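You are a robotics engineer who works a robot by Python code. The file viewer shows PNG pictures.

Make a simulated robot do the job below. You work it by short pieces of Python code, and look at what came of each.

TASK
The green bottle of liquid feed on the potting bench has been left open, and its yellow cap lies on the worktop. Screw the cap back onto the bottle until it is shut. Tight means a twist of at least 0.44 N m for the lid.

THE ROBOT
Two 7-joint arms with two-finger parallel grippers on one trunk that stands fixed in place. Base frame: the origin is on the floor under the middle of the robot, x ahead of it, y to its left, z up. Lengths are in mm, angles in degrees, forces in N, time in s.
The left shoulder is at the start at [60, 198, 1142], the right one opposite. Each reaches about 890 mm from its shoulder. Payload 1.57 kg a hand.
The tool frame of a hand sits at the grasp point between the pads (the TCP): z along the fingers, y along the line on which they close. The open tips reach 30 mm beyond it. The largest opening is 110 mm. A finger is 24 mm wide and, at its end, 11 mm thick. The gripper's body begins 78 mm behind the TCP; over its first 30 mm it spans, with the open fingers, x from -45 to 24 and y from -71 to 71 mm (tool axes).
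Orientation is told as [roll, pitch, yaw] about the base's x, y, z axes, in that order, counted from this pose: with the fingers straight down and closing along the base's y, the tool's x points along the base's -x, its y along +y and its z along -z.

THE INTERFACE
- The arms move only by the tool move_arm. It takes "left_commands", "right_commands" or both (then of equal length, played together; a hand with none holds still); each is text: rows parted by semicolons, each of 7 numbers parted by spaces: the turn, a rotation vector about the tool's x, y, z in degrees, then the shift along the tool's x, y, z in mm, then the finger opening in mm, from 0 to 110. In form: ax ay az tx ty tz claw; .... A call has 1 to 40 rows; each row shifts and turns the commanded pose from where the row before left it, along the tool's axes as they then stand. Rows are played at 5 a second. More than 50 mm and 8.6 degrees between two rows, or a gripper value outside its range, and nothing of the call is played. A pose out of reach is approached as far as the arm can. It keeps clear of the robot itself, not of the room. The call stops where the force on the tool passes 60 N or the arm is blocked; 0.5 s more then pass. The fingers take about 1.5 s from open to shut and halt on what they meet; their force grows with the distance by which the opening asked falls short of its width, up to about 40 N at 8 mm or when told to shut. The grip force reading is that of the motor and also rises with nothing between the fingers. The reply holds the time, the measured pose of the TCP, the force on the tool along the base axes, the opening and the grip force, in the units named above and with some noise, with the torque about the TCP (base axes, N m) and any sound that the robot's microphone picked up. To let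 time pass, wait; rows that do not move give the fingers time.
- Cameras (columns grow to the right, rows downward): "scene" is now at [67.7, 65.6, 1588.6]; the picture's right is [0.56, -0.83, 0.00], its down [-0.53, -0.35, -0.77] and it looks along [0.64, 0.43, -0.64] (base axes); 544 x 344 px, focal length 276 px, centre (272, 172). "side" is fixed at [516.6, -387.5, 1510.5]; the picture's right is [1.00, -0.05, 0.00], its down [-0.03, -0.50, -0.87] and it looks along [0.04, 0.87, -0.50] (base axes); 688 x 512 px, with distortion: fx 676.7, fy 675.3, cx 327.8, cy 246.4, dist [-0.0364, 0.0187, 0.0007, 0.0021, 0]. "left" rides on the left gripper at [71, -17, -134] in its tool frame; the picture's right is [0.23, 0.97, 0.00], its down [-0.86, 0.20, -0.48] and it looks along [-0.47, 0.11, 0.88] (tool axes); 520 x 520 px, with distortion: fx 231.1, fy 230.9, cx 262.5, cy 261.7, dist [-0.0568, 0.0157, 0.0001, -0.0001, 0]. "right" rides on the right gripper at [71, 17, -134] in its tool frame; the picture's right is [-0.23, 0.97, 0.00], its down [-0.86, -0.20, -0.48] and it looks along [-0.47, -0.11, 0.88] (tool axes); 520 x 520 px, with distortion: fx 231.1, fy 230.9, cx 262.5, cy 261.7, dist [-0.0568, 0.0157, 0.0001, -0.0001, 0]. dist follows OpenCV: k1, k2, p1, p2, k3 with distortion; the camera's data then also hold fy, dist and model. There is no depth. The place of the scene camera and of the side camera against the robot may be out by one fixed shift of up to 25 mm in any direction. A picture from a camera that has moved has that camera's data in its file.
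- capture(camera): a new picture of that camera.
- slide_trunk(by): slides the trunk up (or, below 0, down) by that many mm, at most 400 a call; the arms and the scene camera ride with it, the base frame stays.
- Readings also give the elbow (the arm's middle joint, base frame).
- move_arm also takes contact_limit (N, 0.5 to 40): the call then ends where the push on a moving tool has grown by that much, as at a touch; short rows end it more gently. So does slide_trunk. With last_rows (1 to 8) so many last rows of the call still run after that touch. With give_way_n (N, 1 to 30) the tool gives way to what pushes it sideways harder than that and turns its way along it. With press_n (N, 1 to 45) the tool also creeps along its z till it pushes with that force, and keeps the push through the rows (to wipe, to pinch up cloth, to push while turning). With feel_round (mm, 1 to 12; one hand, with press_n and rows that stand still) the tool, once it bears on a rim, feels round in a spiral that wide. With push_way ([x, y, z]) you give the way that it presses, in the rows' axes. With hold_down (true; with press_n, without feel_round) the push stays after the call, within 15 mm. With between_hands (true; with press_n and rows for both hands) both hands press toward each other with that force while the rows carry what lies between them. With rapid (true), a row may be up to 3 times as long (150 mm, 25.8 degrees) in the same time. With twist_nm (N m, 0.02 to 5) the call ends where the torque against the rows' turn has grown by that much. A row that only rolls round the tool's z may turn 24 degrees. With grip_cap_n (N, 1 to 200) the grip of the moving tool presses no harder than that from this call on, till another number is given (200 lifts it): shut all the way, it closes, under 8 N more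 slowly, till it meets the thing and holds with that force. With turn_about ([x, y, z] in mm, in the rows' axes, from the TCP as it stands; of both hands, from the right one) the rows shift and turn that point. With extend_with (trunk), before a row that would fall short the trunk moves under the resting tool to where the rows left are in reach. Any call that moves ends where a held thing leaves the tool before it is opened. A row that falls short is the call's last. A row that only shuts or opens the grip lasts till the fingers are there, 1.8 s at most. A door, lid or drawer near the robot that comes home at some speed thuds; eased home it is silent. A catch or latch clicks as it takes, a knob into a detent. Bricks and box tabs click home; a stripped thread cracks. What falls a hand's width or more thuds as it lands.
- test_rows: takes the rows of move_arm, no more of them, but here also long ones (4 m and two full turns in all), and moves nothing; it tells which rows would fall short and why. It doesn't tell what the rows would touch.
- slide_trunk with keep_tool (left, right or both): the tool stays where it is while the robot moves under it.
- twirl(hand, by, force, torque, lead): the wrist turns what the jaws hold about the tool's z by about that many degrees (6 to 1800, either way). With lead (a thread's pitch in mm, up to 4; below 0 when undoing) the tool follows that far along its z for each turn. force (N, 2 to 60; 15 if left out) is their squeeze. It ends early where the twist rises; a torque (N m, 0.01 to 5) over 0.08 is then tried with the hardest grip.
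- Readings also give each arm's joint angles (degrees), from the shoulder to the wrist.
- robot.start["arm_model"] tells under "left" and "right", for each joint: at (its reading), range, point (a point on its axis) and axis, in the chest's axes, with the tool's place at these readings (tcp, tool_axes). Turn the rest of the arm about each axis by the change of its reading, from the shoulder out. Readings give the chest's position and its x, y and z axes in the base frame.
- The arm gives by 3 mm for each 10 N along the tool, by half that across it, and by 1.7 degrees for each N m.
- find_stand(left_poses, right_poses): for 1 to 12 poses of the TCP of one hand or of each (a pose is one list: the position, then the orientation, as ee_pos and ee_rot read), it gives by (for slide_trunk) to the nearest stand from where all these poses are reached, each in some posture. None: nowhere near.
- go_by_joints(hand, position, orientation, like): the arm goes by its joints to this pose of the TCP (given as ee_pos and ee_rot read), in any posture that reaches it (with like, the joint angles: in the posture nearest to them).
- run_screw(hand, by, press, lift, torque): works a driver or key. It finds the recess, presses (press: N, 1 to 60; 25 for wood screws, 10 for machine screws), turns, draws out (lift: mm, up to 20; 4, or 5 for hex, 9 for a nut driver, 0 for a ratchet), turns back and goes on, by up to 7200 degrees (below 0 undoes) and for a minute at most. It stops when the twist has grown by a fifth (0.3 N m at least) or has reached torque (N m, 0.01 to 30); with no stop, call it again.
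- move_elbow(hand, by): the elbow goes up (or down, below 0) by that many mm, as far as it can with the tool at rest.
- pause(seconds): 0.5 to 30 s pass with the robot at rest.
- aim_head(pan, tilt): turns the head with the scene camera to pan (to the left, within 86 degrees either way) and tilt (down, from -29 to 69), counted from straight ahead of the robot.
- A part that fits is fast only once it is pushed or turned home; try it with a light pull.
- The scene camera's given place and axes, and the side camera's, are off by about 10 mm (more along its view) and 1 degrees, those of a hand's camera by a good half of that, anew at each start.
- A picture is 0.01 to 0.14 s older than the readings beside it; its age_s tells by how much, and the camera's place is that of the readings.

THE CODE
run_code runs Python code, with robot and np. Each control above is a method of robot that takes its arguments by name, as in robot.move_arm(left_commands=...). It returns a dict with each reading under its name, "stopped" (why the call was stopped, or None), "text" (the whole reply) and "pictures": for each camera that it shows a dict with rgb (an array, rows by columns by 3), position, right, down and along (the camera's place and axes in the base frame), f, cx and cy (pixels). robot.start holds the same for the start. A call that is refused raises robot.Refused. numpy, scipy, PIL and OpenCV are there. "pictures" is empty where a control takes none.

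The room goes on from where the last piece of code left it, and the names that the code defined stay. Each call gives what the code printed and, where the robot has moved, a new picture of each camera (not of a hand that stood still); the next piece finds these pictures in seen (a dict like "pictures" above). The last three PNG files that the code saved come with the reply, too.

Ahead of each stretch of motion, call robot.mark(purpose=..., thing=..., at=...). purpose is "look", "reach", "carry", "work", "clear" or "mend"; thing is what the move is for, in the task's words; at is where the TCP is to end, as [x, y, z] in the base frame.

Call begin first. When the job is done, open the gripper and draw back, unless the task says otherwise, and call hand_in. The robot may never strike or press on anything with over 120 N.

Request:
begin()

```text
The code runs in /workdir/runs/start0.
time: 0.0
left_ee_pos: [297.5, 352.9, 1185.2]
left_ee_rot: [0.1, 0.1, -0.1]
left_force: [0.0, -0.1, -0.1]
left_wrist_torque: [0.02, -0.02, -0.01]
left_grip_width: 109.8
left_gripper_force: 0.0
left_joint angles: [56.7, -30.2, 29.1, 115.9, -3.2, 80.8, -29.5]
left_elbow: [2.3, 184.3, 1445.5]
right_ee_pos: [392.4, -3.9, 1186.6]
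right_ee_rot: [0.0, -0.1, 0.1]
right_force: [-0.2, 0.4, -0.1]
right_wrist_torque: [0.02, -0.02, 0.01]
right_grip_width: 110.0
right_gripper_force: 0.1
right_joint angles: [-73.3, 16.7, -39.2, 97.6, -6.1, 80.8, 35.9]
right_elbow: [114.6, -201.1, 1447.7]
trunk travel left (down, up): [-590.0, 0.0]
chest position: [1.2, 1.1, 1141.3]
chest axes: [[1.0, 0.0, -0.0007], [0.0, 1.0, -0.0006], [0.0007, 0.0006, 1.0]]
head pan, tilt: [33.8, 39.5]
at 0 s; pictures: scene, right, left, side
```

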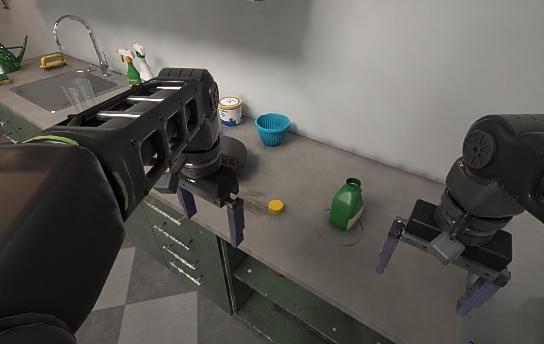

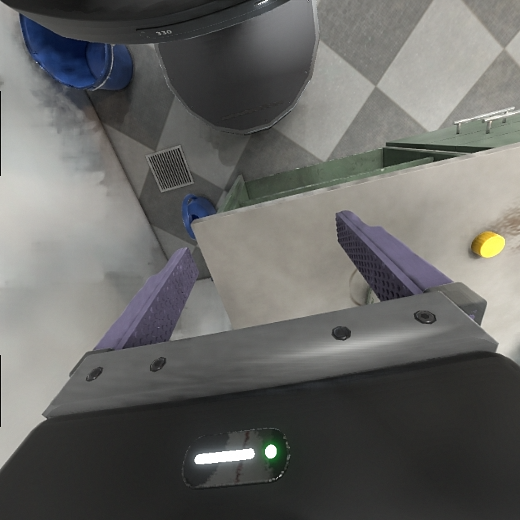

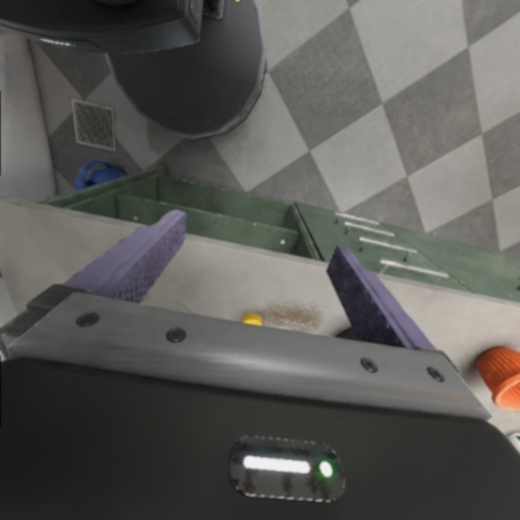

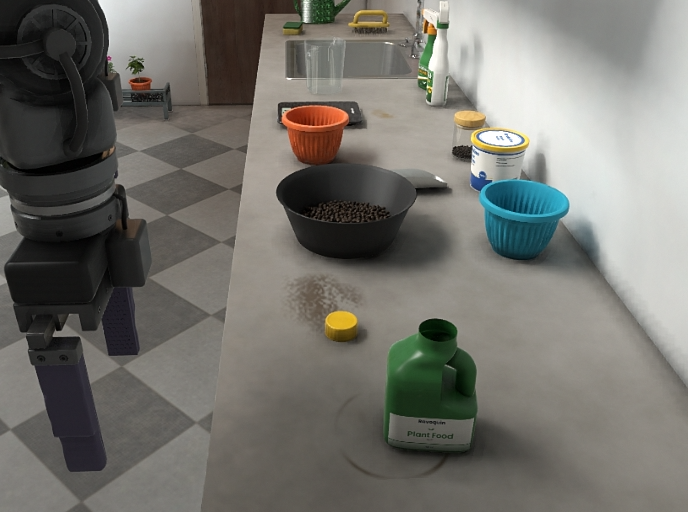

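```python
import numpy as np, cv2
from PIL import Image
S=robot.start
print({k:v for k,v in S.items() if k not in('pictures','text')})
P=S['pictures']
for k,p in P.items():
    print(k,{a:b for a,b in p.items() if a!='rgb'})
def crop(p,x0,y0,x1,y1,s,name):
    im=Image.fromarray(np.asarray(p['rgb']).astype(np.uint8)[y0:y1,x0:x1]).resize(((x1-x0)*s,(y1-y0)*s),Image.BICUBIC); im.save(name)
crop(P['side'],300,290,500,470,5,'a.png')
crop(P['scene'],250,160,390,260,7,'b.png')
crop(P['right'],440,200,520,290,8,'c.png')
```

```text
{'stopped': None, 'time': 0.0, 'left_ee_pos': [297.5, 352.9, 1185.2], 'left_ee_rot': [0.1, 0.1, -0.1], 'left_force': [0.0, -0.1, -0.1], 'left_wrist_torque': [0.02, -0.02, -0.01], 'left_grip_width': 109.8, 'left_gripper_force': 0.0, 'left_joint angles': [56.7, -30.2, 29.1, 115.9, -3.2, 80.8, -29.5], 'left_elbow': [2.3, 184.3, 1445.5], 'right_ee_pos': [392.4, -3.9, 1186.6], 'right_ee_rot': [0.0, -0.1, 0.1], 'right_force': [-0.2, 0.4, -0.1], 'right_wrist_torque': [0.02, -0.02, 0.01], 'right_grip_width': 110.0, 'right_gripper_force': 0.1, 'right_joint angles': [-73.3, 16.7, -39.2, 97.6, -6.1, 80.8, 35.9], 'right_elbow': [114.6, -201.1, 1447.7], 'trunk travel left (down, up)': [-590.0, 0.0], 'chest position': [1.2, 1.1, 1141.3], 'chest axes': [[1.0, 0.0, -0.0007], [0.0, 1.0, -0.0006], [0.0007, 0.0006, 1.0]], 'head pan, tilt': [33.8, 39.5], 'arm_model': {'left': {'at': [56.72, -30.22, 29.12, 115.94, -3.21, 80.78, -29.53], 'range': [[-129.0, 129.0], [-84.0, 118.0], [-147.0, 147.0], [2.0, 147.0], [-164.0, 164.0], [-81.0, 81.0], [-172.0, 172.0]], 'point': [[59.3, 142.9, -150.2], [59.2, 197.8, 0.4], [33.6, 188.6, 88.7], [3.5, 184.9, 305.2], [99.6, 241.6, 323.8], [295.4, 352.4, 287.8], [295.5, 352.6, 217.8]], 'axis': [[-0.0007, 0.3424, 0.9396], [-0.8359, 0.5155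, -0.1885], [0.2768, 0.0995, -0.9558], [-0.4996, 0.8645, -0.0547], [-0.8592, -0.4865, 0.1582], [-0.4926, 0.8702, 0.0007], [-0.0014, -0.0015, 1.0]], 'slides': [False, False, False, False, False, False, False], 'tcp': [295.7, 352.8, 44.8], 'tool_axes': [[-1.0, 0.0003, -0.0014], [0.0003, 1.0, 0.0015], [0.0014, 0.0015, -1.0]]}, 'right': {'at': [-73.34, 16.68, -39.18, 97.56, -6.12, 80.78, 35.9], 'range': [[-129.0, 129.0], [-84.0, 118.0], [-147.0, 147.0], [2.0, 147.0], [-164.0, 164.0], [-81.0, 81.0], [-172.0, 172.0]], 'point': [[59.3, -144.0, -150.4], [59.2, -199.0, 0.2], [66.7, -205.6, 92.0], [113.9, -200.1, 305.4], [206.5, -137.9, 324.0], [388.8, -6.1, 288.3], [389.0, -6.0, 218.3]], 'axis': [[0.0007, 0.3434, -0.9392], [-0.9581, 0.2693, 0.0978], [0.0816, -0.0707, 0.9942], [-0.5691, 0.8156, 0.1047], [0.8004, 0.5786, -0.157], [-0.586, 0.8103, -0.0007], [0.003, 0.0014, -1.0]], 'slides': [False, False, False, False, False, False, False], 'tcp': [389.5, -5.7, 45.3], 'tool_axes': [[-1.0, 0.0005, -0.003], [0.0005, 1.0, 0.0013], [0.003, 0.0014, -1.0]]}}}
scene {'position': array([  67.7,   65.6, 1588.6]), 'right': array([ 5.570e-01, -8.305e-01,  1.000e-04]), 'down': array([-0.5293, -0.355 , -0.7706]), 'along': array([ 0.6401,  0.4292, -0.6373]), 'f': 276.3, 'cx': 272.0, 'cy': 172.0, 'age_s': 0.04}
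right {'position': array([ 320.3,   14.6, 1321.6]), 'right': array([2.289e-01, 9.734e-01, 4.000e-04]), 'down': array([ 0.8536, -0.201 ,  0.4805]), 'along': array([ 0.4678, -0.1097, -0.877 ]), 'f': 231.1, 'cx': 262.5, 'cy': 261.7, 'fy': 230.9, 'dist': array([-0.0568,  0.0157,  0.0001, -0.0001,  0.    ]), 'model': 'radial', 'age_s': 0.027}
left {'position': array([ 226.5,  338.7, 1319.4]), 'right': array([-0.2281,  0.9736,  0.0016]), 'down': array([0.8549, 0.1994, 0.479 ]), 'along': array([ 0.4661,  0.1107, -0.8778]), 'f': 231.1, 'cx': 262.5, 'cy': 261.7, 'fy': 230.9, 'dist': array([-0.0568,  0.0157,  0.0001, -0.0001,  0.    ]), 'model': 'radial', 'age_s': 0.045}
side {'position': array([ 516.6, -387.5, 1510.5]), 'right': array([ 0.9987, -0.051 ,  0.    ]), 'down': array([-0.0255, -0.4988, -0.8664]), 'along': array([ 0.0442,  0.8652, -0.4994]), 'f': 676.7, 'cx': 327.8, 'cy': 246.4, 'fy': 675.3, 'dist': array([-0.0364,  0.0187,  0.0007,  0.0021,  0.    ]), 'model': 'radial', 'age_s': 0.072}
at 0 s; pictures: a.png, b.png, c.png
```

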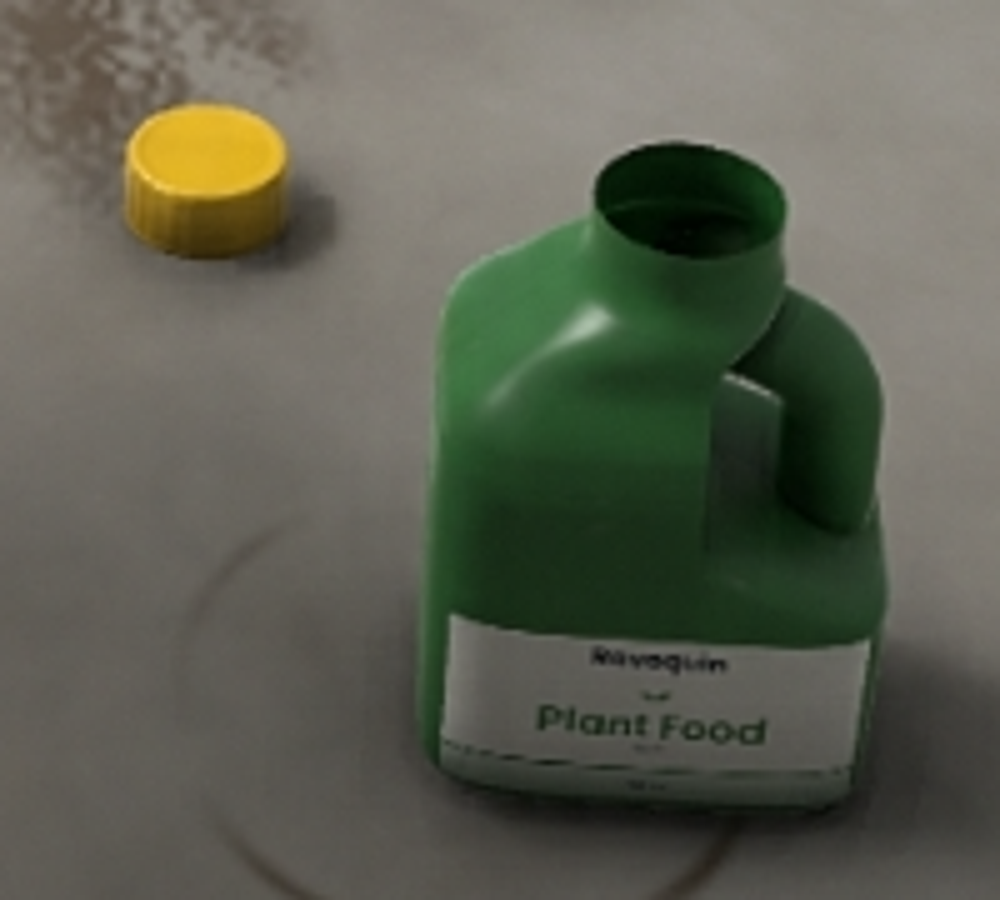

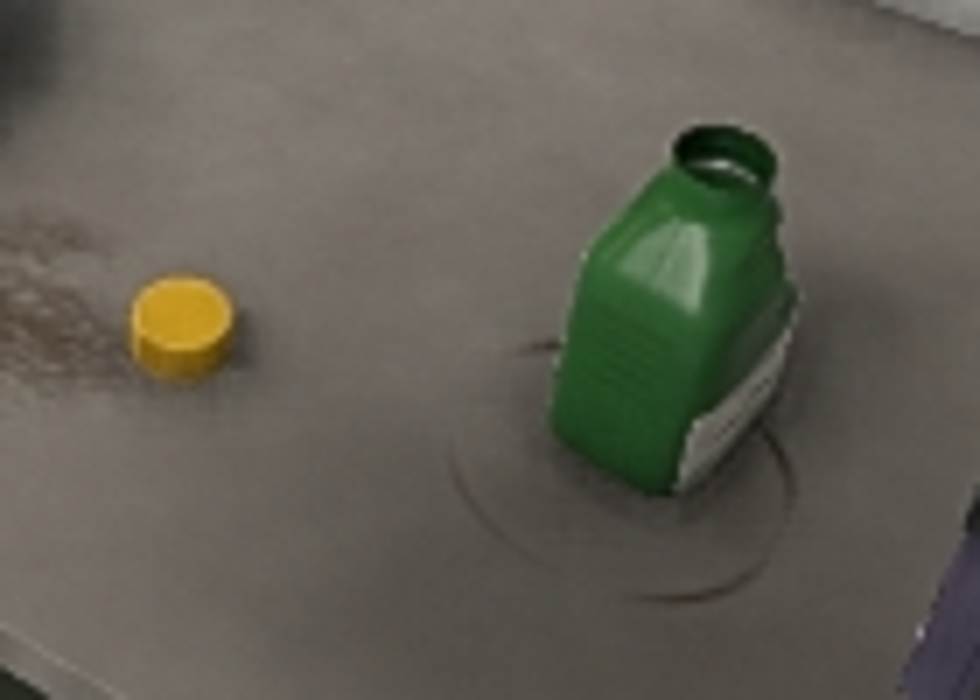

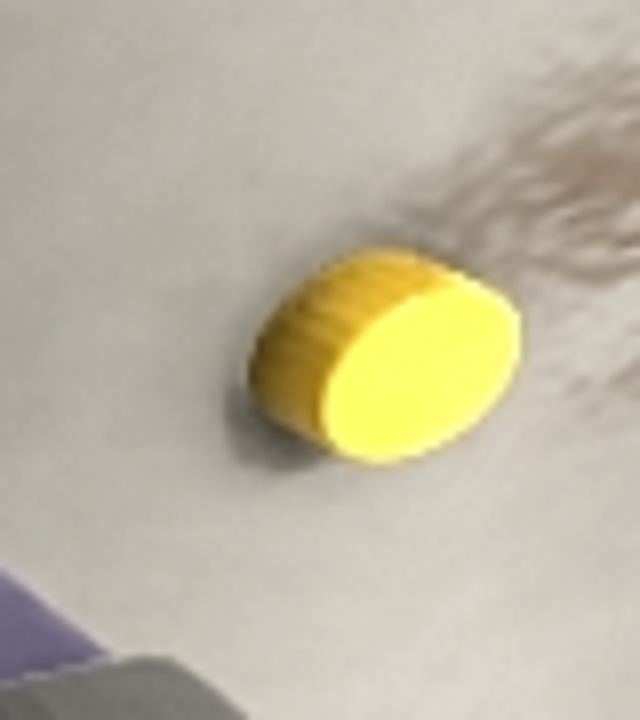

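```python
def Kd(p):
    K=np.array([[p['f'],0,p['cx']],[0,p.get('fy',p['f']),p['cy']],[0,0,1.]])
    return K,np.array(p.get('dist',np.zeros(5)),float)
def ray(p,u,v):
    K,d=Kd(p)
    x,y=cv2.undistortPointsIter(np.array([[[u,v]]],float),K,d,None,None,(3,100,1e-9))[0,0]
    r=x*np.array(p['right'])+y*np.array(p['down'])+np.array(p['along'])
    return np.array(p['position'],float),r/np.linalg.norm(r)
def proj(p,X):
    K,d=Kd(p); X=np.atleast_2d(np.array(X,float))-np.array(p['position'])
    C=np.c_[X@np.array(p['right']),X@np.array(p['down']),X@np.array(p['along'])]
    return cv2.projectPoints(C,np.zeros(3),np.zeros(3),K,d)[0][:,0]
def tri(obs):
    A=np.zeros((3,3));b=np.zeros(3);rs=[]
    for p,u,v in obs:
        o,r=ray(p,u,v);M=np.eye(3)-np.outer(r,r);A+=M;b+=M@o;rs.append((o,M))
    X=np.linalg.solve(A,b)
    return X,[np.round(M@(X-o),1) for o,M in rs]
def onz(p,u,v,z):
    o,r=ray(p,u,v);return o+r*(z-o[2])/r[2]
np.set_printoptions(suppress=True,precision=1)
capobs=[(P['side'],341.4,320),(P['scene'],276.1,204.7),(P['right'],492.75,246.5),(P['left'],253,318)]
print(tri(capobs)); print(tri(capobs[:2])); print(tri(capobs[:3]));print(tri(capobs[2:]))
print(tri([(P['side'],438,330),(P['scene'],353.6,182.6)]))
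# bottle base
for z in (880,900,920):
  print(z,[onz(P['side'],u,v,z) for u,v in[(388,446),(470,452),(341.4,341.5),(202,505),(264,15)]])
  print('  scene',[onz(P['scene'],u,v,z) for u,v in[(329,221),(345,231),(276,214.6)]])
crop(P['left'],220,290,300,340,10,'a.png')
crop(P['right'],320,230,420,330,8,'b.png')
```

```text
(array([581.7, 397.3, 938.8]), [array([5.6, 1.6, 2.7]), array([-5. , -0.5, -4.3]), array([-7.8,  1. , -4.6]), array([ 7.2, -2.1,  6.1])])
(array([578.8, 392.1, 944.8]), [array([3.3, 2.7, 4. ]), array([-3.3, -2.7, -4. ])])
(array([580.4, 390.2, 947.6]), [array([5. , 3.3, 5. ]), array([-0.7, -3.9, -2.5]), array([-4.3,  0.6, -2.5])])
(array([588.2, 402. , 930.5]), [array([-6.3, -1.4, -5.9]), array([6.3, 1.4, 5.9])])
(array([ 667.9,  194.3, 1072.1]), [array([2.8, 2.2, 3.8]), array([-2.8, -2.2, -3.8])])
880 [array([621.3, 207. , 880. ]), array([720.2, 192. , 880. ]), array([578.1, 418. , 880. ]), array([400.9, 129.1, 880. ]), array([ 385. , 2882.7,  880. ])]
  scene [array([673. , 244.1, 880. ]), array([663.5, 184. , 880. ]), array([598.7, 405.3, 880. ])]
900 [array([617.9, 188.1, 900. ]), array([713.7, 173.6, 900. ]), array([576.2, 392.4, 900. ]), array([404.6, 112.7, 900. ]), array([ 389.1, 2779. ,  900. ])]
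  scene [array([655.9, 239. , 900. ]), array([646.7, 180.7, 900. ]), array([583.7, 395.7, 900. ])]
920 [array([614.6, 169.3, 920. ]), array([707.3, 155.2, 920. ]), array([574.2, 366.9, 920. ]), array([408.3,  96.3, 920. ]), array([ 393.3, 2675.3,  920. ])]
  scene [array([638.9, 234. , 920. ]), array([629.9, 177.3, 920. ]), array([568.7, 386.1, 920. ])]
at 0 s; pictures: a.png, b.png
```

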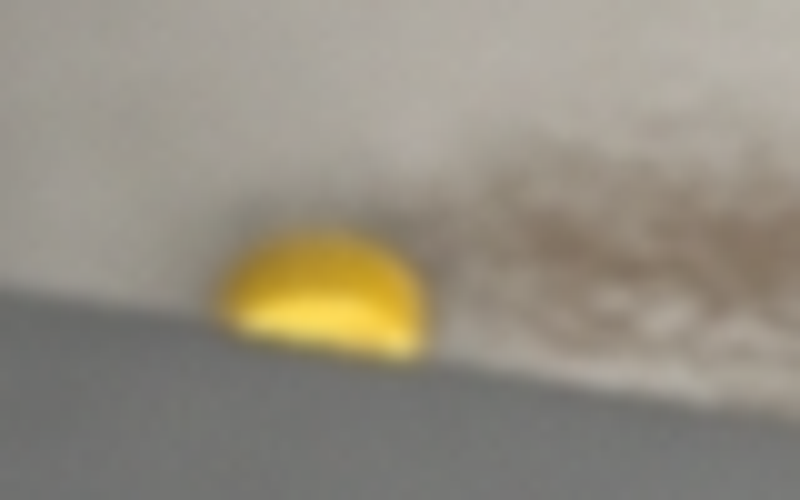

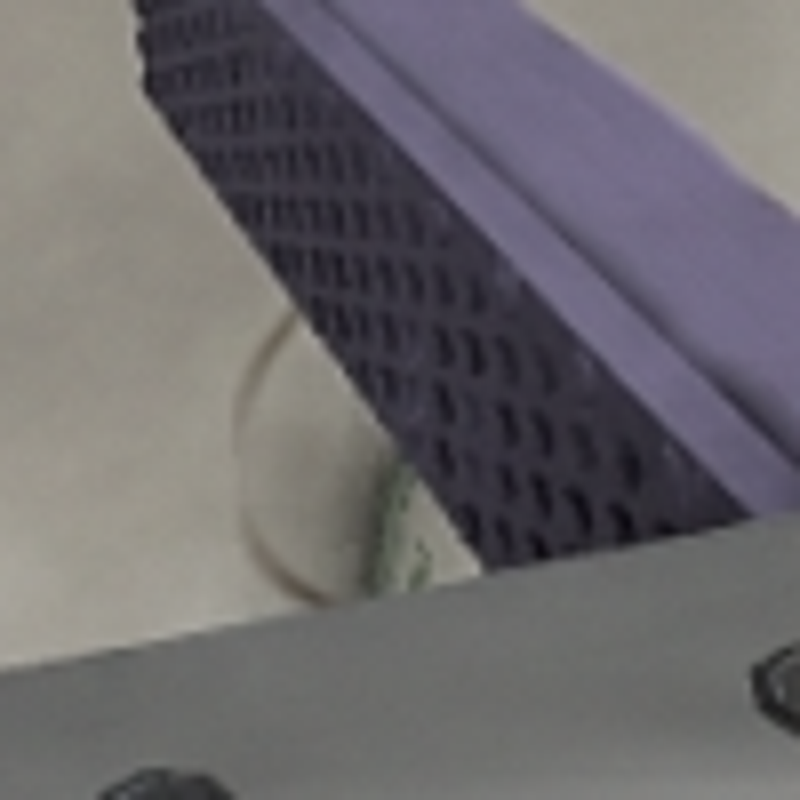

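```python
from scipy.spatial.transform import Rotation as Rot
R0=np.diag([-1.,1,-1])
def RM(rpy): return Rot.from_euler('xyz',rpy,degrees=True).as_matrix()@R0
def RPY(R): return Rot.from_matrix(R@R0.T).as_euler('xyz',degrees=True)
def rowto(p0,Ra,p1,Rb,g):
    rv=Rot.from_matrix(Ra.T@Rb).as_rotvec(degrees=True); t=Ra.T@(np.array(p1)-np.array(p0))
    return list(rv)+list(t)+[g]
def txt(rows): return '; '.join(' '.join('%.3f'%v for v in r) for r in rows)
for x in (668,640,620,600,580,560,540):
    for z in (1085,1115):
        try:
            r=robot.find_stand(left_poses=[[x,194,z,0,0,0]])
            print(x,z,{k:v for k,v in r.items() if k in('by','text')})
        except Exception as e: print(x,z,e)
```

```text
668 1085 {'text': 'by: None', 'by': None}
668 1115 {'text': 'by: None', 'by': None}
640 1085 {'text': 'by: None', 'by': None}
640 1115 {'text': 'by: None', 'by': None}
620 1085 {'text': 'by: 0.0', 'by': 0.0}
620 1115 {'text': 'by: None', 'by': None}
600 1085 {'text': 'by: 0.0', 'by': 0.0}
600 1115 {'text': 'by: 0.0', 'by': 0.0}
580 1085 {'text': 'by: 0.0', 'by': 0.0}
580 1115 {'text': 'by: 0.0', 'by': 0.0}
560 1085 {'text': 'by: 0.0', 'by': 0.0}
560 1115 {'text': 'by: 0.0', 'by': 0.0}
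540 1085 {'text': 'by: 0.0', 'by': 0.0}
540 1115 {'text': 'by: 0.0', 'by': 0.0}
at 0 s; pictures: scene, side
```

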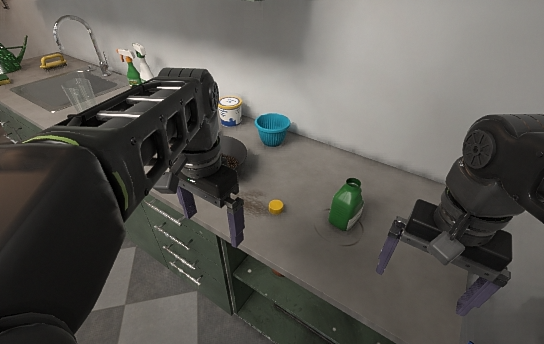

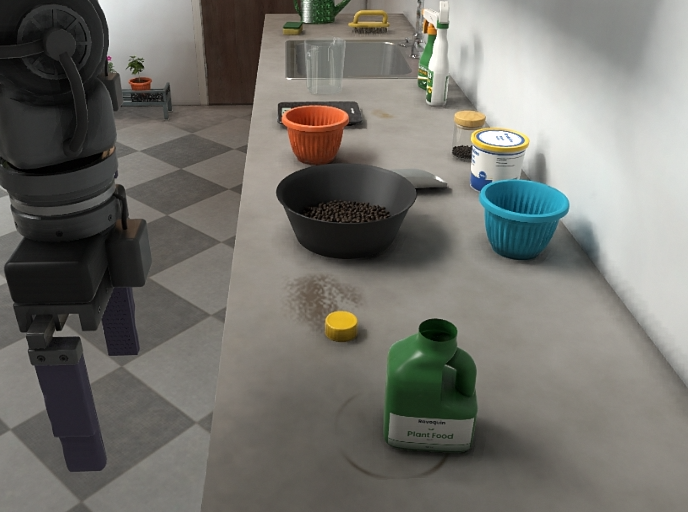

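```python
AM=S['arm_model']; CH=np.array(S['chest position'])
def FK(h,q):
    m=AM[h]; R=np.eye(3); t=np.zeros(3); pts=[]
    for i in range(7):
        a=np.array(m['axis'][i]);a=a/np.linalg.norm(a);p=np.array(m['point'][i])
        pts.append(R@p+t+CH)
        Ri=Rot.from_rotvec(a*np.radians(q[i]-m['at'][i])).as_matrix()
        t=t+R@(p-Ri@p); R=R@Ri
    return R@np.array(m['tcp'])+t+CH, R@np.array(m['tool_axes']).T, np.array(pts)
from scipy.optimize import least_squares
def IK(h,p,R,q0,w=0.02):
    rg=np.array(AM[h]['range']); q0=np.clip(np.array(q0,float),rg[:,0]+1e-3,rg[:,1]-1e-3)
    def f(q):
        a,B,_=FK(h,q); return np.r_[a-p,3*Rot.from_matrix(B@R.T).as_rotvec(degrees=True),w*(q-q0)]
    s=least_squares(f,q0,bounds=(rg[:,0],rg[:,1])); return s.x,np.linalg.norm(s.fun[:6])
def side_R(yaw,down,camtop):
    z=np.array([np.cos(np.radians(yaw))*np.cos(np.radians(down)),np.sin(np.radians(yaw))*np.cos(np.radians(down)),-np.sin(np.radians(down))])
    y=np.array([-np.sin(np.radians(yaw)),np.cos(np.radians(yaw)),0])*(-1 if camtop else 1)
    return np.c_[np.cross(y,z),y,z]
qr=S['right_joint angles']; ql=S['left_joint angles']
pr=np.array(S['right_ee_pos']);Rr=RM(S['right_ee_rot'])
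for camtop in (0,1):
  for down in (10,20,30):
    R=side_R(-9,down,camtop); print('camtop',camtop,'down',down,RPY(R))
    for p in ([540,220,1010],[660,200,975],[560,190,975]):
        q,e=IK('right',np.array(p),R,qr); print('   ',p,q,round(e,1),FK('right',q)[2][3])
    rows=[rowto(pr,Rr,[540,220,1010],R,110),rowto([540,220,1010],R,[660,200,975],R,110),rowto([660,200,975],R,[560,190,975],R,110)]
    print('   ',robot.test_rows(right_commands=txt(rows))['text'])
```

```text
camtop 0 down 10 [ -0. -80.  -9.]
    [540, 220, 1010] [-105.9  108.3  -69.3   84.8   -9.    29.5  103. ] 0.0 [  13.8  108.6 1138. ]
    [660, 200, 975] [-83.1 114.3 -76.5  65.3 -12.3  27.1 105.9] 0.0 [ 128.6  102.8 1108.7]
    [560, 190, 975] [-105.5  115.5  -71.1   87.3   -0.7   24.1  101.4] 0.0 [  20.3  106.8 1100.5]
    right hand would fall short: row 1 (row 1: the arm would meet the robot's body; short by 127.0 mm and 32.0 degrees; another posture of the arm reaches the last pose; with extend_with the robot looks for a place from which the rows are in reach)
camtop 0 down 20 [  0. -70.  -9.]
    [540, 220, 1010] [-101.8   97.2  -64.9   85.3   -8.3   28.7   93.9] 0.0 [  30.4  106.  1195.2]
    [660, 200, 975] [-80.4 103.6 -68.8  66.  -10.3  26.1  93.5] 0.0 [ 143.2  100.3 1159.9]
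    [560, 190, 975] [-101.2  103.6  -66.9   88.5   -0.1   22.3   91.1] 0.0 [  35.5  110.5 1162.4]
    right hand would fall short: row 1 (row 1: the arm would meet the other arm; short by 24.0 mm and 5.0 degrees; another posture of the arm reaches the last pose; with extend_with the robot looks for a place from which the rows are in reach)
camtop 0 down 30 [  0. -60.  -9.]
    [540, 220, 1010] [-95.7  86.2 -58.7  84.   -9.8  30.7  86.2] 0.0 [  60.3   92.7 1249.7]
    [660, 200, 975] [-74.7  93.  -59.1  63.9 -11.7  29.   82.9] 0.0 [ 171.    84.1 1207.6]
    [560, 190, 975] [-95.   91.4 -61.1  87.7  -2.9  23.5  83.2] 0.0 [  65.3  100.9 1224.3]
    right hand would fall short: row 3 (row 3: the arm would meet the other arm; short by 11.0 mm and 0.0 degrees; another posture of the arm reaches the last pose; with extend_with the robot looks for a place from which the rows are in reach)
camtop 1 down 10 [  0.  80. 171.]
    [540, 220, 1010] [-84.9  81.1 -34.4  84.7 -76.   51.8 -41.1] 0.0 [ 108.1   83.  1263.9]
    [660, 200, 975] [-70.8  93.6 -43.2  65.3 -73.5  42.6 -45.7] 0.0 [ 184.2   81.2 1195.4]
    [560, 190, 975] [-82.9  84.6 -36.   87.2 -80.5  48.7 -33.2] 0.0 [ 119.7   87.9 1246.1]
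    right hand would fall short: row 1, 2, 3 (row 1: joint 6 at its end (1 is at the shoulder); short by 318.0 mm and 172.0 degrees; another posture of the arm reaches the last pose; with extend_with the robot looks for a place from which the rows are in reach)
camtop 1 down 20 [  0.  70. 171.]
    [540, 220, 1010] [-81.   74.  -30.6  85.2 -71.6  48.  -50.5] 0.0 [ 126.1   63.1 1295.4]
    [660, 200, 975] [-67.3  86.1 -37.3  66.  -68.6  39.3 -57.6] 0.0 [ 200.1   64.7 1229.2]
    [560, 190, 975] [-79.3  77.1 -32.8  88.4 -76.8  43.6 -42.6] 0.0 [ 136.6   68.5 1280.8]
    right hand would fall short: row 1, 2 (row 1: joint 6 at its end (1 is at the shoulder); short by 317.0 mm and 170.0 degrees; another posture of the arm reaches the last pose; with extend_with the robot looks for a place from which the rows are in reach)
camtop 1 down 30 [  0.  60. 171.]
    [540, 220, 1010] [-75.5  68.1 -25.6  83.9 -65.2  46.2 -62.2] 0.0 [ 149.9   40.3 1318.7]
    [660, 200, 975] [-61.7  80.2 -30.   63.8 -61.1  39.2 -72.7] 0.0 [ 222.6   41.9 1252.4]
    [560, 190, 975] [-73.8  70.4 -28.2  87.7 -70.4  40.9 -55.2] 0.0 [ 160.4   43.9 1307.8]
    right hand would fall short: row 1, 2 (row 1: joint 6 at its end (1 is at the shoulder); short by 315.0 mm and 169.0 degrees; another posture of the arm reaches the last pose; with extend_with the robot looks for a place from which the rows are in reach)
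at 0 s; pictures: scene, side
```

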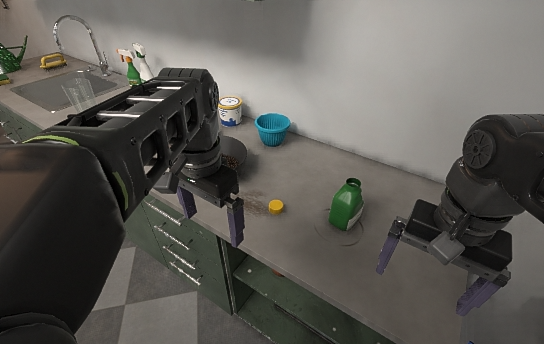

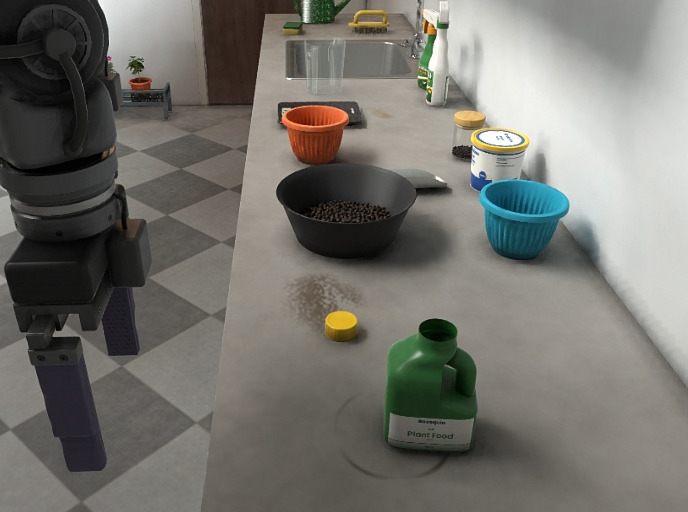

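```python
from scipy.spatial.transform import Slerp
def ease(n):
    t=np.linspace(0,1,n+1); 
    v=np.minimum(1,np.minimum(t[1:]-0.5/n,1-t[1:]+0.5/n)/0.2+0.15); s=np.r_[0,np.cumsum(v)]; return s/s[-1]
def rows_from(poses,grips):
    return [rowto(poses[i][0],poses[i][1],poses[i+1][0],poses[i+1][1],grips[i]) for i in range(len(poses)-1)]
def line(p0,Ra,p1,Rb,n):
    s=ease(n); sl=Slerp([0,1],Rot.from_matrix([Ra,Rb])); p0=np.array(p0,float);p1=np.array(p1,float)
    return [(p0+(p1-p0)*a,sl(min(a,1)).as_matrix()) for a in s]
def mx(rows):
    r=np.array(rows); return np.linalg.norm(r[:,:3],axis=1).max().round(1),np.linalg.norm(r[:,3:6],axis=1).max().round(1)
Rg=side_R(-9,20,1); pg=np.array([660,203,978.]); ppre=pg-115*Rg[:,2]
q1,e=IK('right',ppre,Rg,qr); print(ppre,q1,e)
N=28; s=ease(N)
f0=FK('right',qr); off=pr-f0[0]
posesR=[]
for a in s:
    p,R,_=FK('right',np.array(qr)+(q1-np.array(qr))*a); posesR.append((p+off*(1-a),R))
posesR[0]=(pr,Rr);posesR[-1]=(ppre,Rg)
for p,R in posesR[::3]: print(p,R[:,2].round(2)*100,R[:,0].round(2)*100)
rowsR=rows_from(posesR,[110]*N); print(mx(rowsR))
pl=np.array(S['left_ee_pos']);Rl=RM(S['left_ee_rot'])
posesL=line(pl,Rl,[582,397,1020],RM([0,0,75]),N)
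rowsL=rows_from(posesL,np.linspace(110,72,N)); print(mx(rowsL))
print(robot.test_rows(left_commands=txt(rowsL),right_commands=txt(rowsR))['text'])
```

```text
[ 553.3  219.9 1017.3] [-79.7  74.  -31.3  83.5 -71.3  47.3 -52.5] 0.015526780683267986
[ 392.4   -3.9 1186.6] [   0.    0. -100.] [-100.   -0.   -0.]
[ 406.7   -1.3 1178. ] [   6.   -7. -100.] [-99. -11.  -5.]
[ 437.5    6.8 1162.6] [ 19. -21. -96.] [-92. -36. -11.]
[ 469.8   21.3 1149.3] [ 34. -32. -88.] [-77. -63.  -7.]
[ 498.9   43.  1137.3] [ 48. -40. -78.] [-56. -83.   7.]
[ 523.4   72.4 1123.8] [ 62. -42. -66.] [-31. -91.  29.]
[ 541.9  108.5 1105.6] [ 74. -40. -55.] [ -5. -84.  54.]
[ 553.   149.5 1080.3] [ 83. -33. -45.] [ 16. -63.  76.]
[ 556.   191.6 1046.4] [ 90. -23. -37.] [ 30. -31.  90.]
[ 553.8  216.6 1021. ] [ 93. -16. -34.] [34. -9. 94.]
(np.float64(7.9), np.float64(18.4))
(np.float64(3.1), np.float64(13.9))
every row is in reach
at 0 s; pictures: scene, side
```

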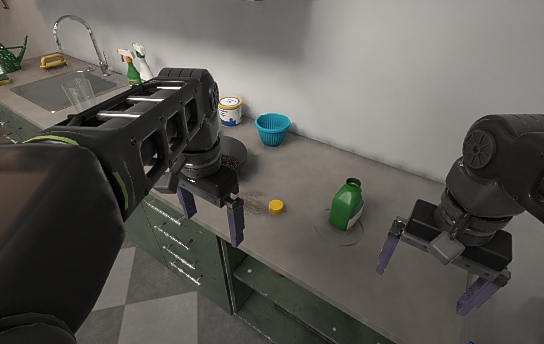

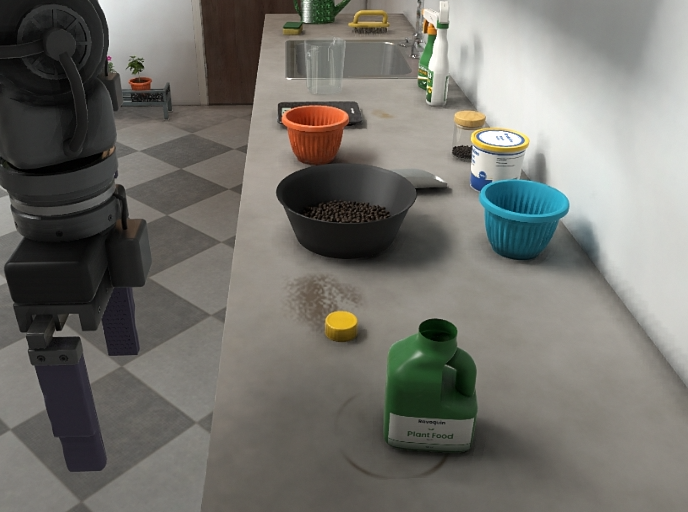

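```python
ppre=pg-130*Rg[:,2]
q1,e=IK('right',ppre,Rg,qr)
posesR=[]
for a in s:
    p,R,_=FK('right',np.array(qr)+(q1-np.array(qr))*a); posesR.append((p+off*(1-a),R))
posesR[0]=(pr,Rr);posesR[-1]=(ppre,Rg)
rowsR=rows_from(posesR,[110]*N)
t=robot.test_rows(left_commands=txt(rowsL),right_commands=txt(rowsR))['text'];print(t,mx(rowsR))
if 'every row' in t:
    robot.mark(purpose='reach',thing='green bottle (right hand) and yellow cap (left hand)',at=[float(v) for v in ppre.round()])
    r=robot.move_arm(left_commands=txt(rowsL),right_commands=txt(rowsR)); print(r['text']); print(ppre,RPY(Rg))
```

```text
every row is in reach (np.float64(7.8), np.float64(18.1))
time: 7.2
left_ee_pos: [580.9, 395.7, 1020.8]
left_ee_rot: [0.1, 0.2, 75.2]
left_force: [-0.6, 0.7, -0.4]
left_wrist_torque: [0.01, 0.0, 0.02]
left_grip_width: 72.6
left_gripper_force: 0.0
left_joint angles: [33.9, 37.8, 30.6, 69.8, -39.3, 76.3, 75.4]
left_elbow: [246.4, 374.6, 1315.8]
right_ee_pos: [537.2, 219.3, 1022.7]
right_ee_rot: [-0.3, 70.1, 170.5]
right_force: [1.4, 0.1, -0.3]
right_wrist_torque: [0.0, -0.01, 0.02]
right_grip_width: 110.0
right_gripper_force: 0.0
right_joint angles: [-78.3, 70.3, -26.0, 86.2, -75.9, 51.9, -50.2]
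right_elbow: [139.5, 47.1, 1311.9]
left joints allow a turn about the tool's z of: [250.0, -100.0]
right joints allow a turn about the tool's z of: [200.0, -120.0]
trunk travel left (down, up): [-590.0, 0.0]
chest position: [2.7, 1.8, 1142.8]
chest axes: [[1.0, 0.0, -0.0016], [0.0, 1.0, -0.0019], [0.0016, 0.0019, 1.0]]
head pan, tilt: [33.8, 39.5]
[ 539.3  222.1 1022.5] [  0.  70. 171.]
at 7 s; pictures: scene, right, left, side
```

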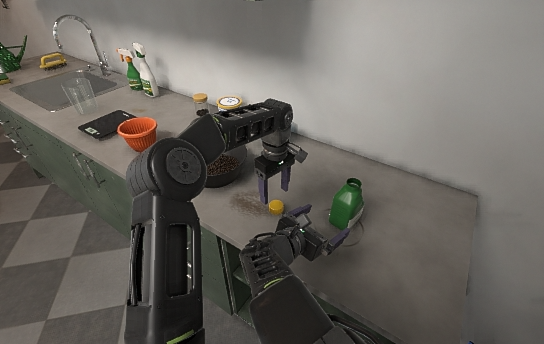

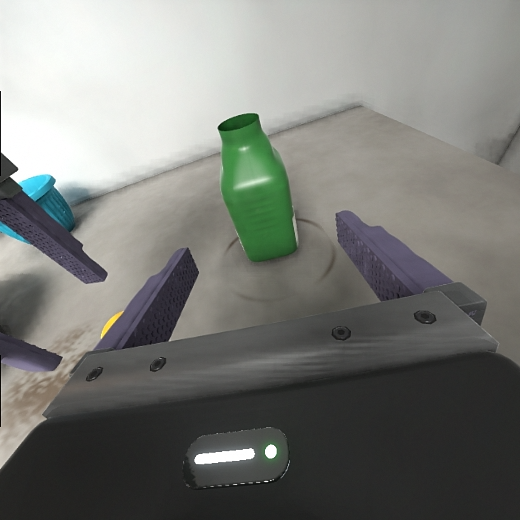

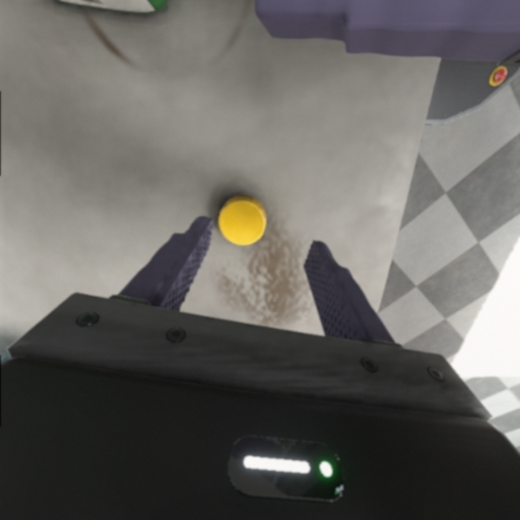

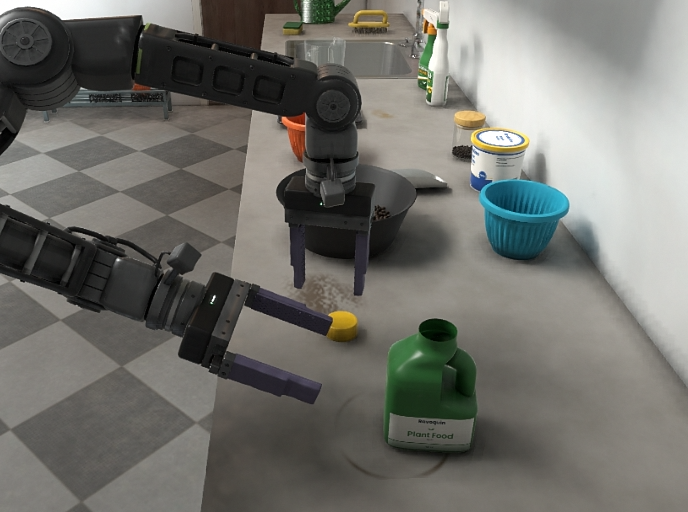

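```python
P1=dict(seen); r1=r
def ann(p,x0,y0,x1,y1,s,name,pts=None,step=10):
    im=cv2.resize(np.asarray(p['rgb']).astype(np.uint8)[y0:y1,x0:x1],None,fx=s,fy=s,interpolation=cv2.INTER_CUBIC).copy()
    for u in range((x0//step+1)*step,x1,step):
        X=int((u-x0+.5)*s); cv2.line(im,(X,0),(X,6),(255,0,0),1)
        if u%(2*step)==0: cv2.putText(im,str(u),(X-12,18),0,0.4,(255,0,0),1)
    for v in range((y0//step+1)*step,y1,step):
        Y=int((v-y0+.5)*s); cv2.line(im,(0,Y),(6,Y),(255,0,0),1)
        if v%(2*step)==0: cv2.putText(im,str(v),(8,Y+4),0,0.4,(255,0,0),1)
    if pts is not None:
        for u,v in pts: cv2.circle(im,(int(round((u-x0+.5)*s)),int(round((v-y0+.5)*s))),2,(255,0,255),-1)
    Image.fromarray(im).save(name)
def tips(r,h):
    p=np.array(r[h+'_ee_pos']);R=RM(r[h+'_ee_rot']);w=r[h+'_grip_width']/2
    return np.array([p+R@np.array([x,sg*(w+d),30]) for sg in(-1,1) for x in(-12,12) for d in (0,11)])
T=np.r_[tips(r1,'left'),tips(r1,'right')]
ann(P1['side'],270,260,390,420,7,'a.png',proj(P1['side'],T))
ann(P1['right'],160,100,370,290,5,'b.png',proj(P1['right'],T))
ann(P1['left'],170,180,350,290,6,'c.png',proj(P1['left'],T))
```

```text
at 7 s; pictures: a.png, b.png, c.png
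```

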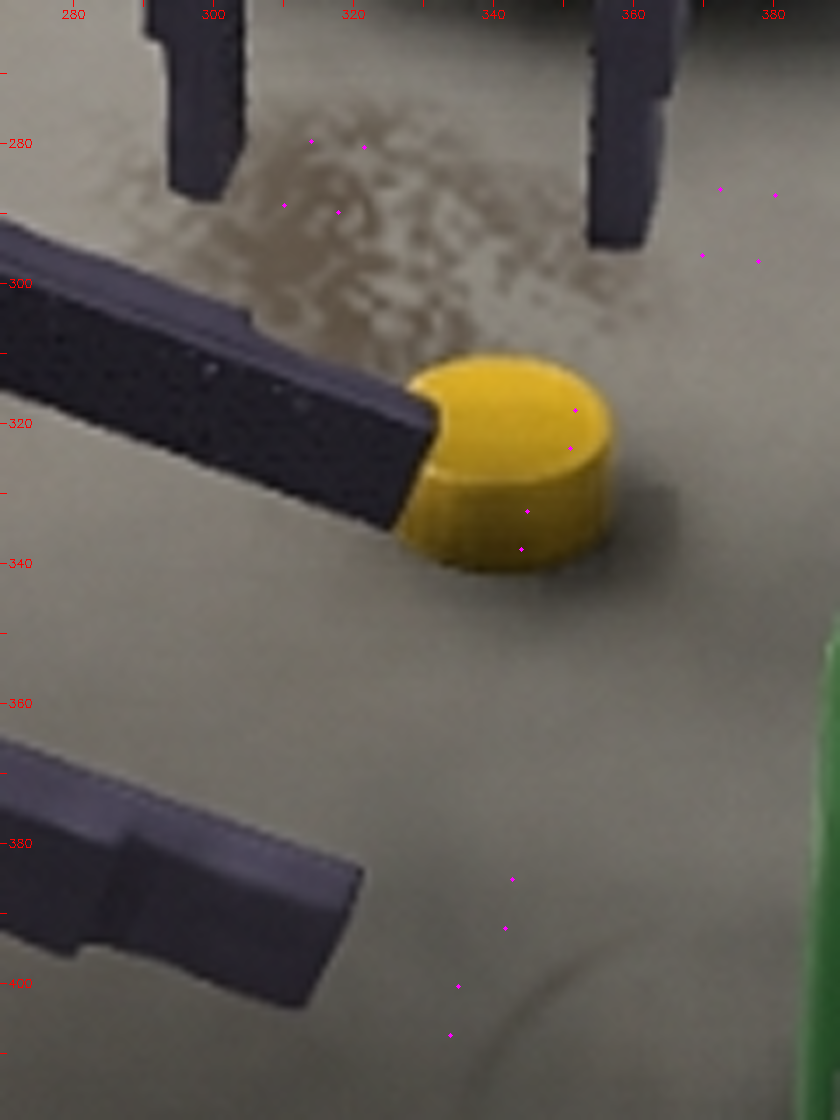

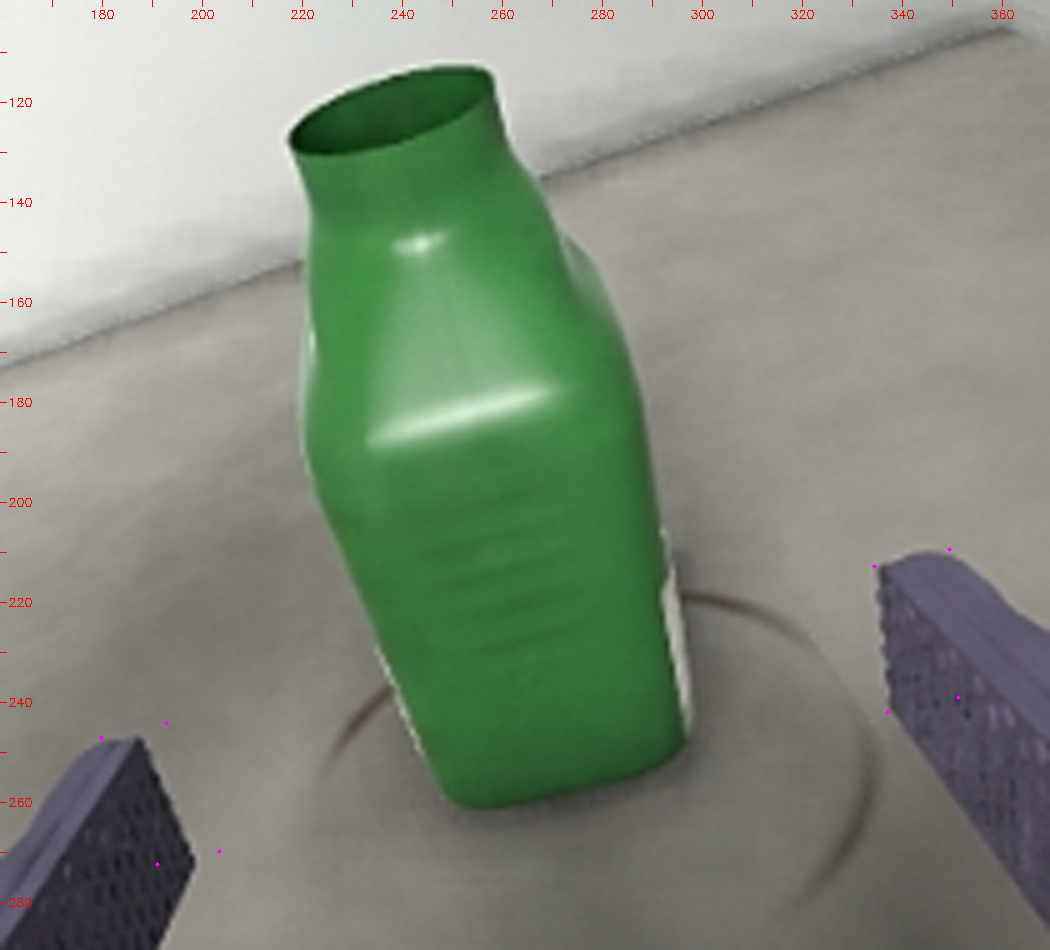

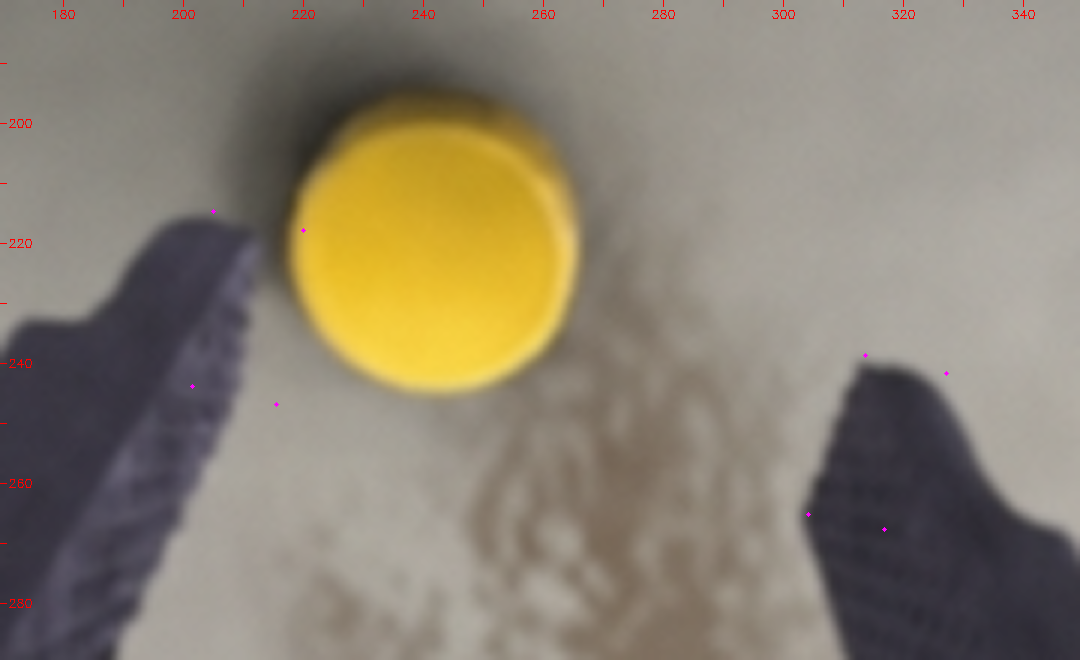

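```python
ann(P1['right'],20,230,140,390,6,'a.png',proj(P1['right'],T))
ann(P1['scene'],240,160,380,270,7,'b.png',proj(P1['scene'],T))
ann(P1['side'],375,305,495,465,6,'c.png')
```

```text
at 7 s; pictures: a.png, b.png, c.png
```

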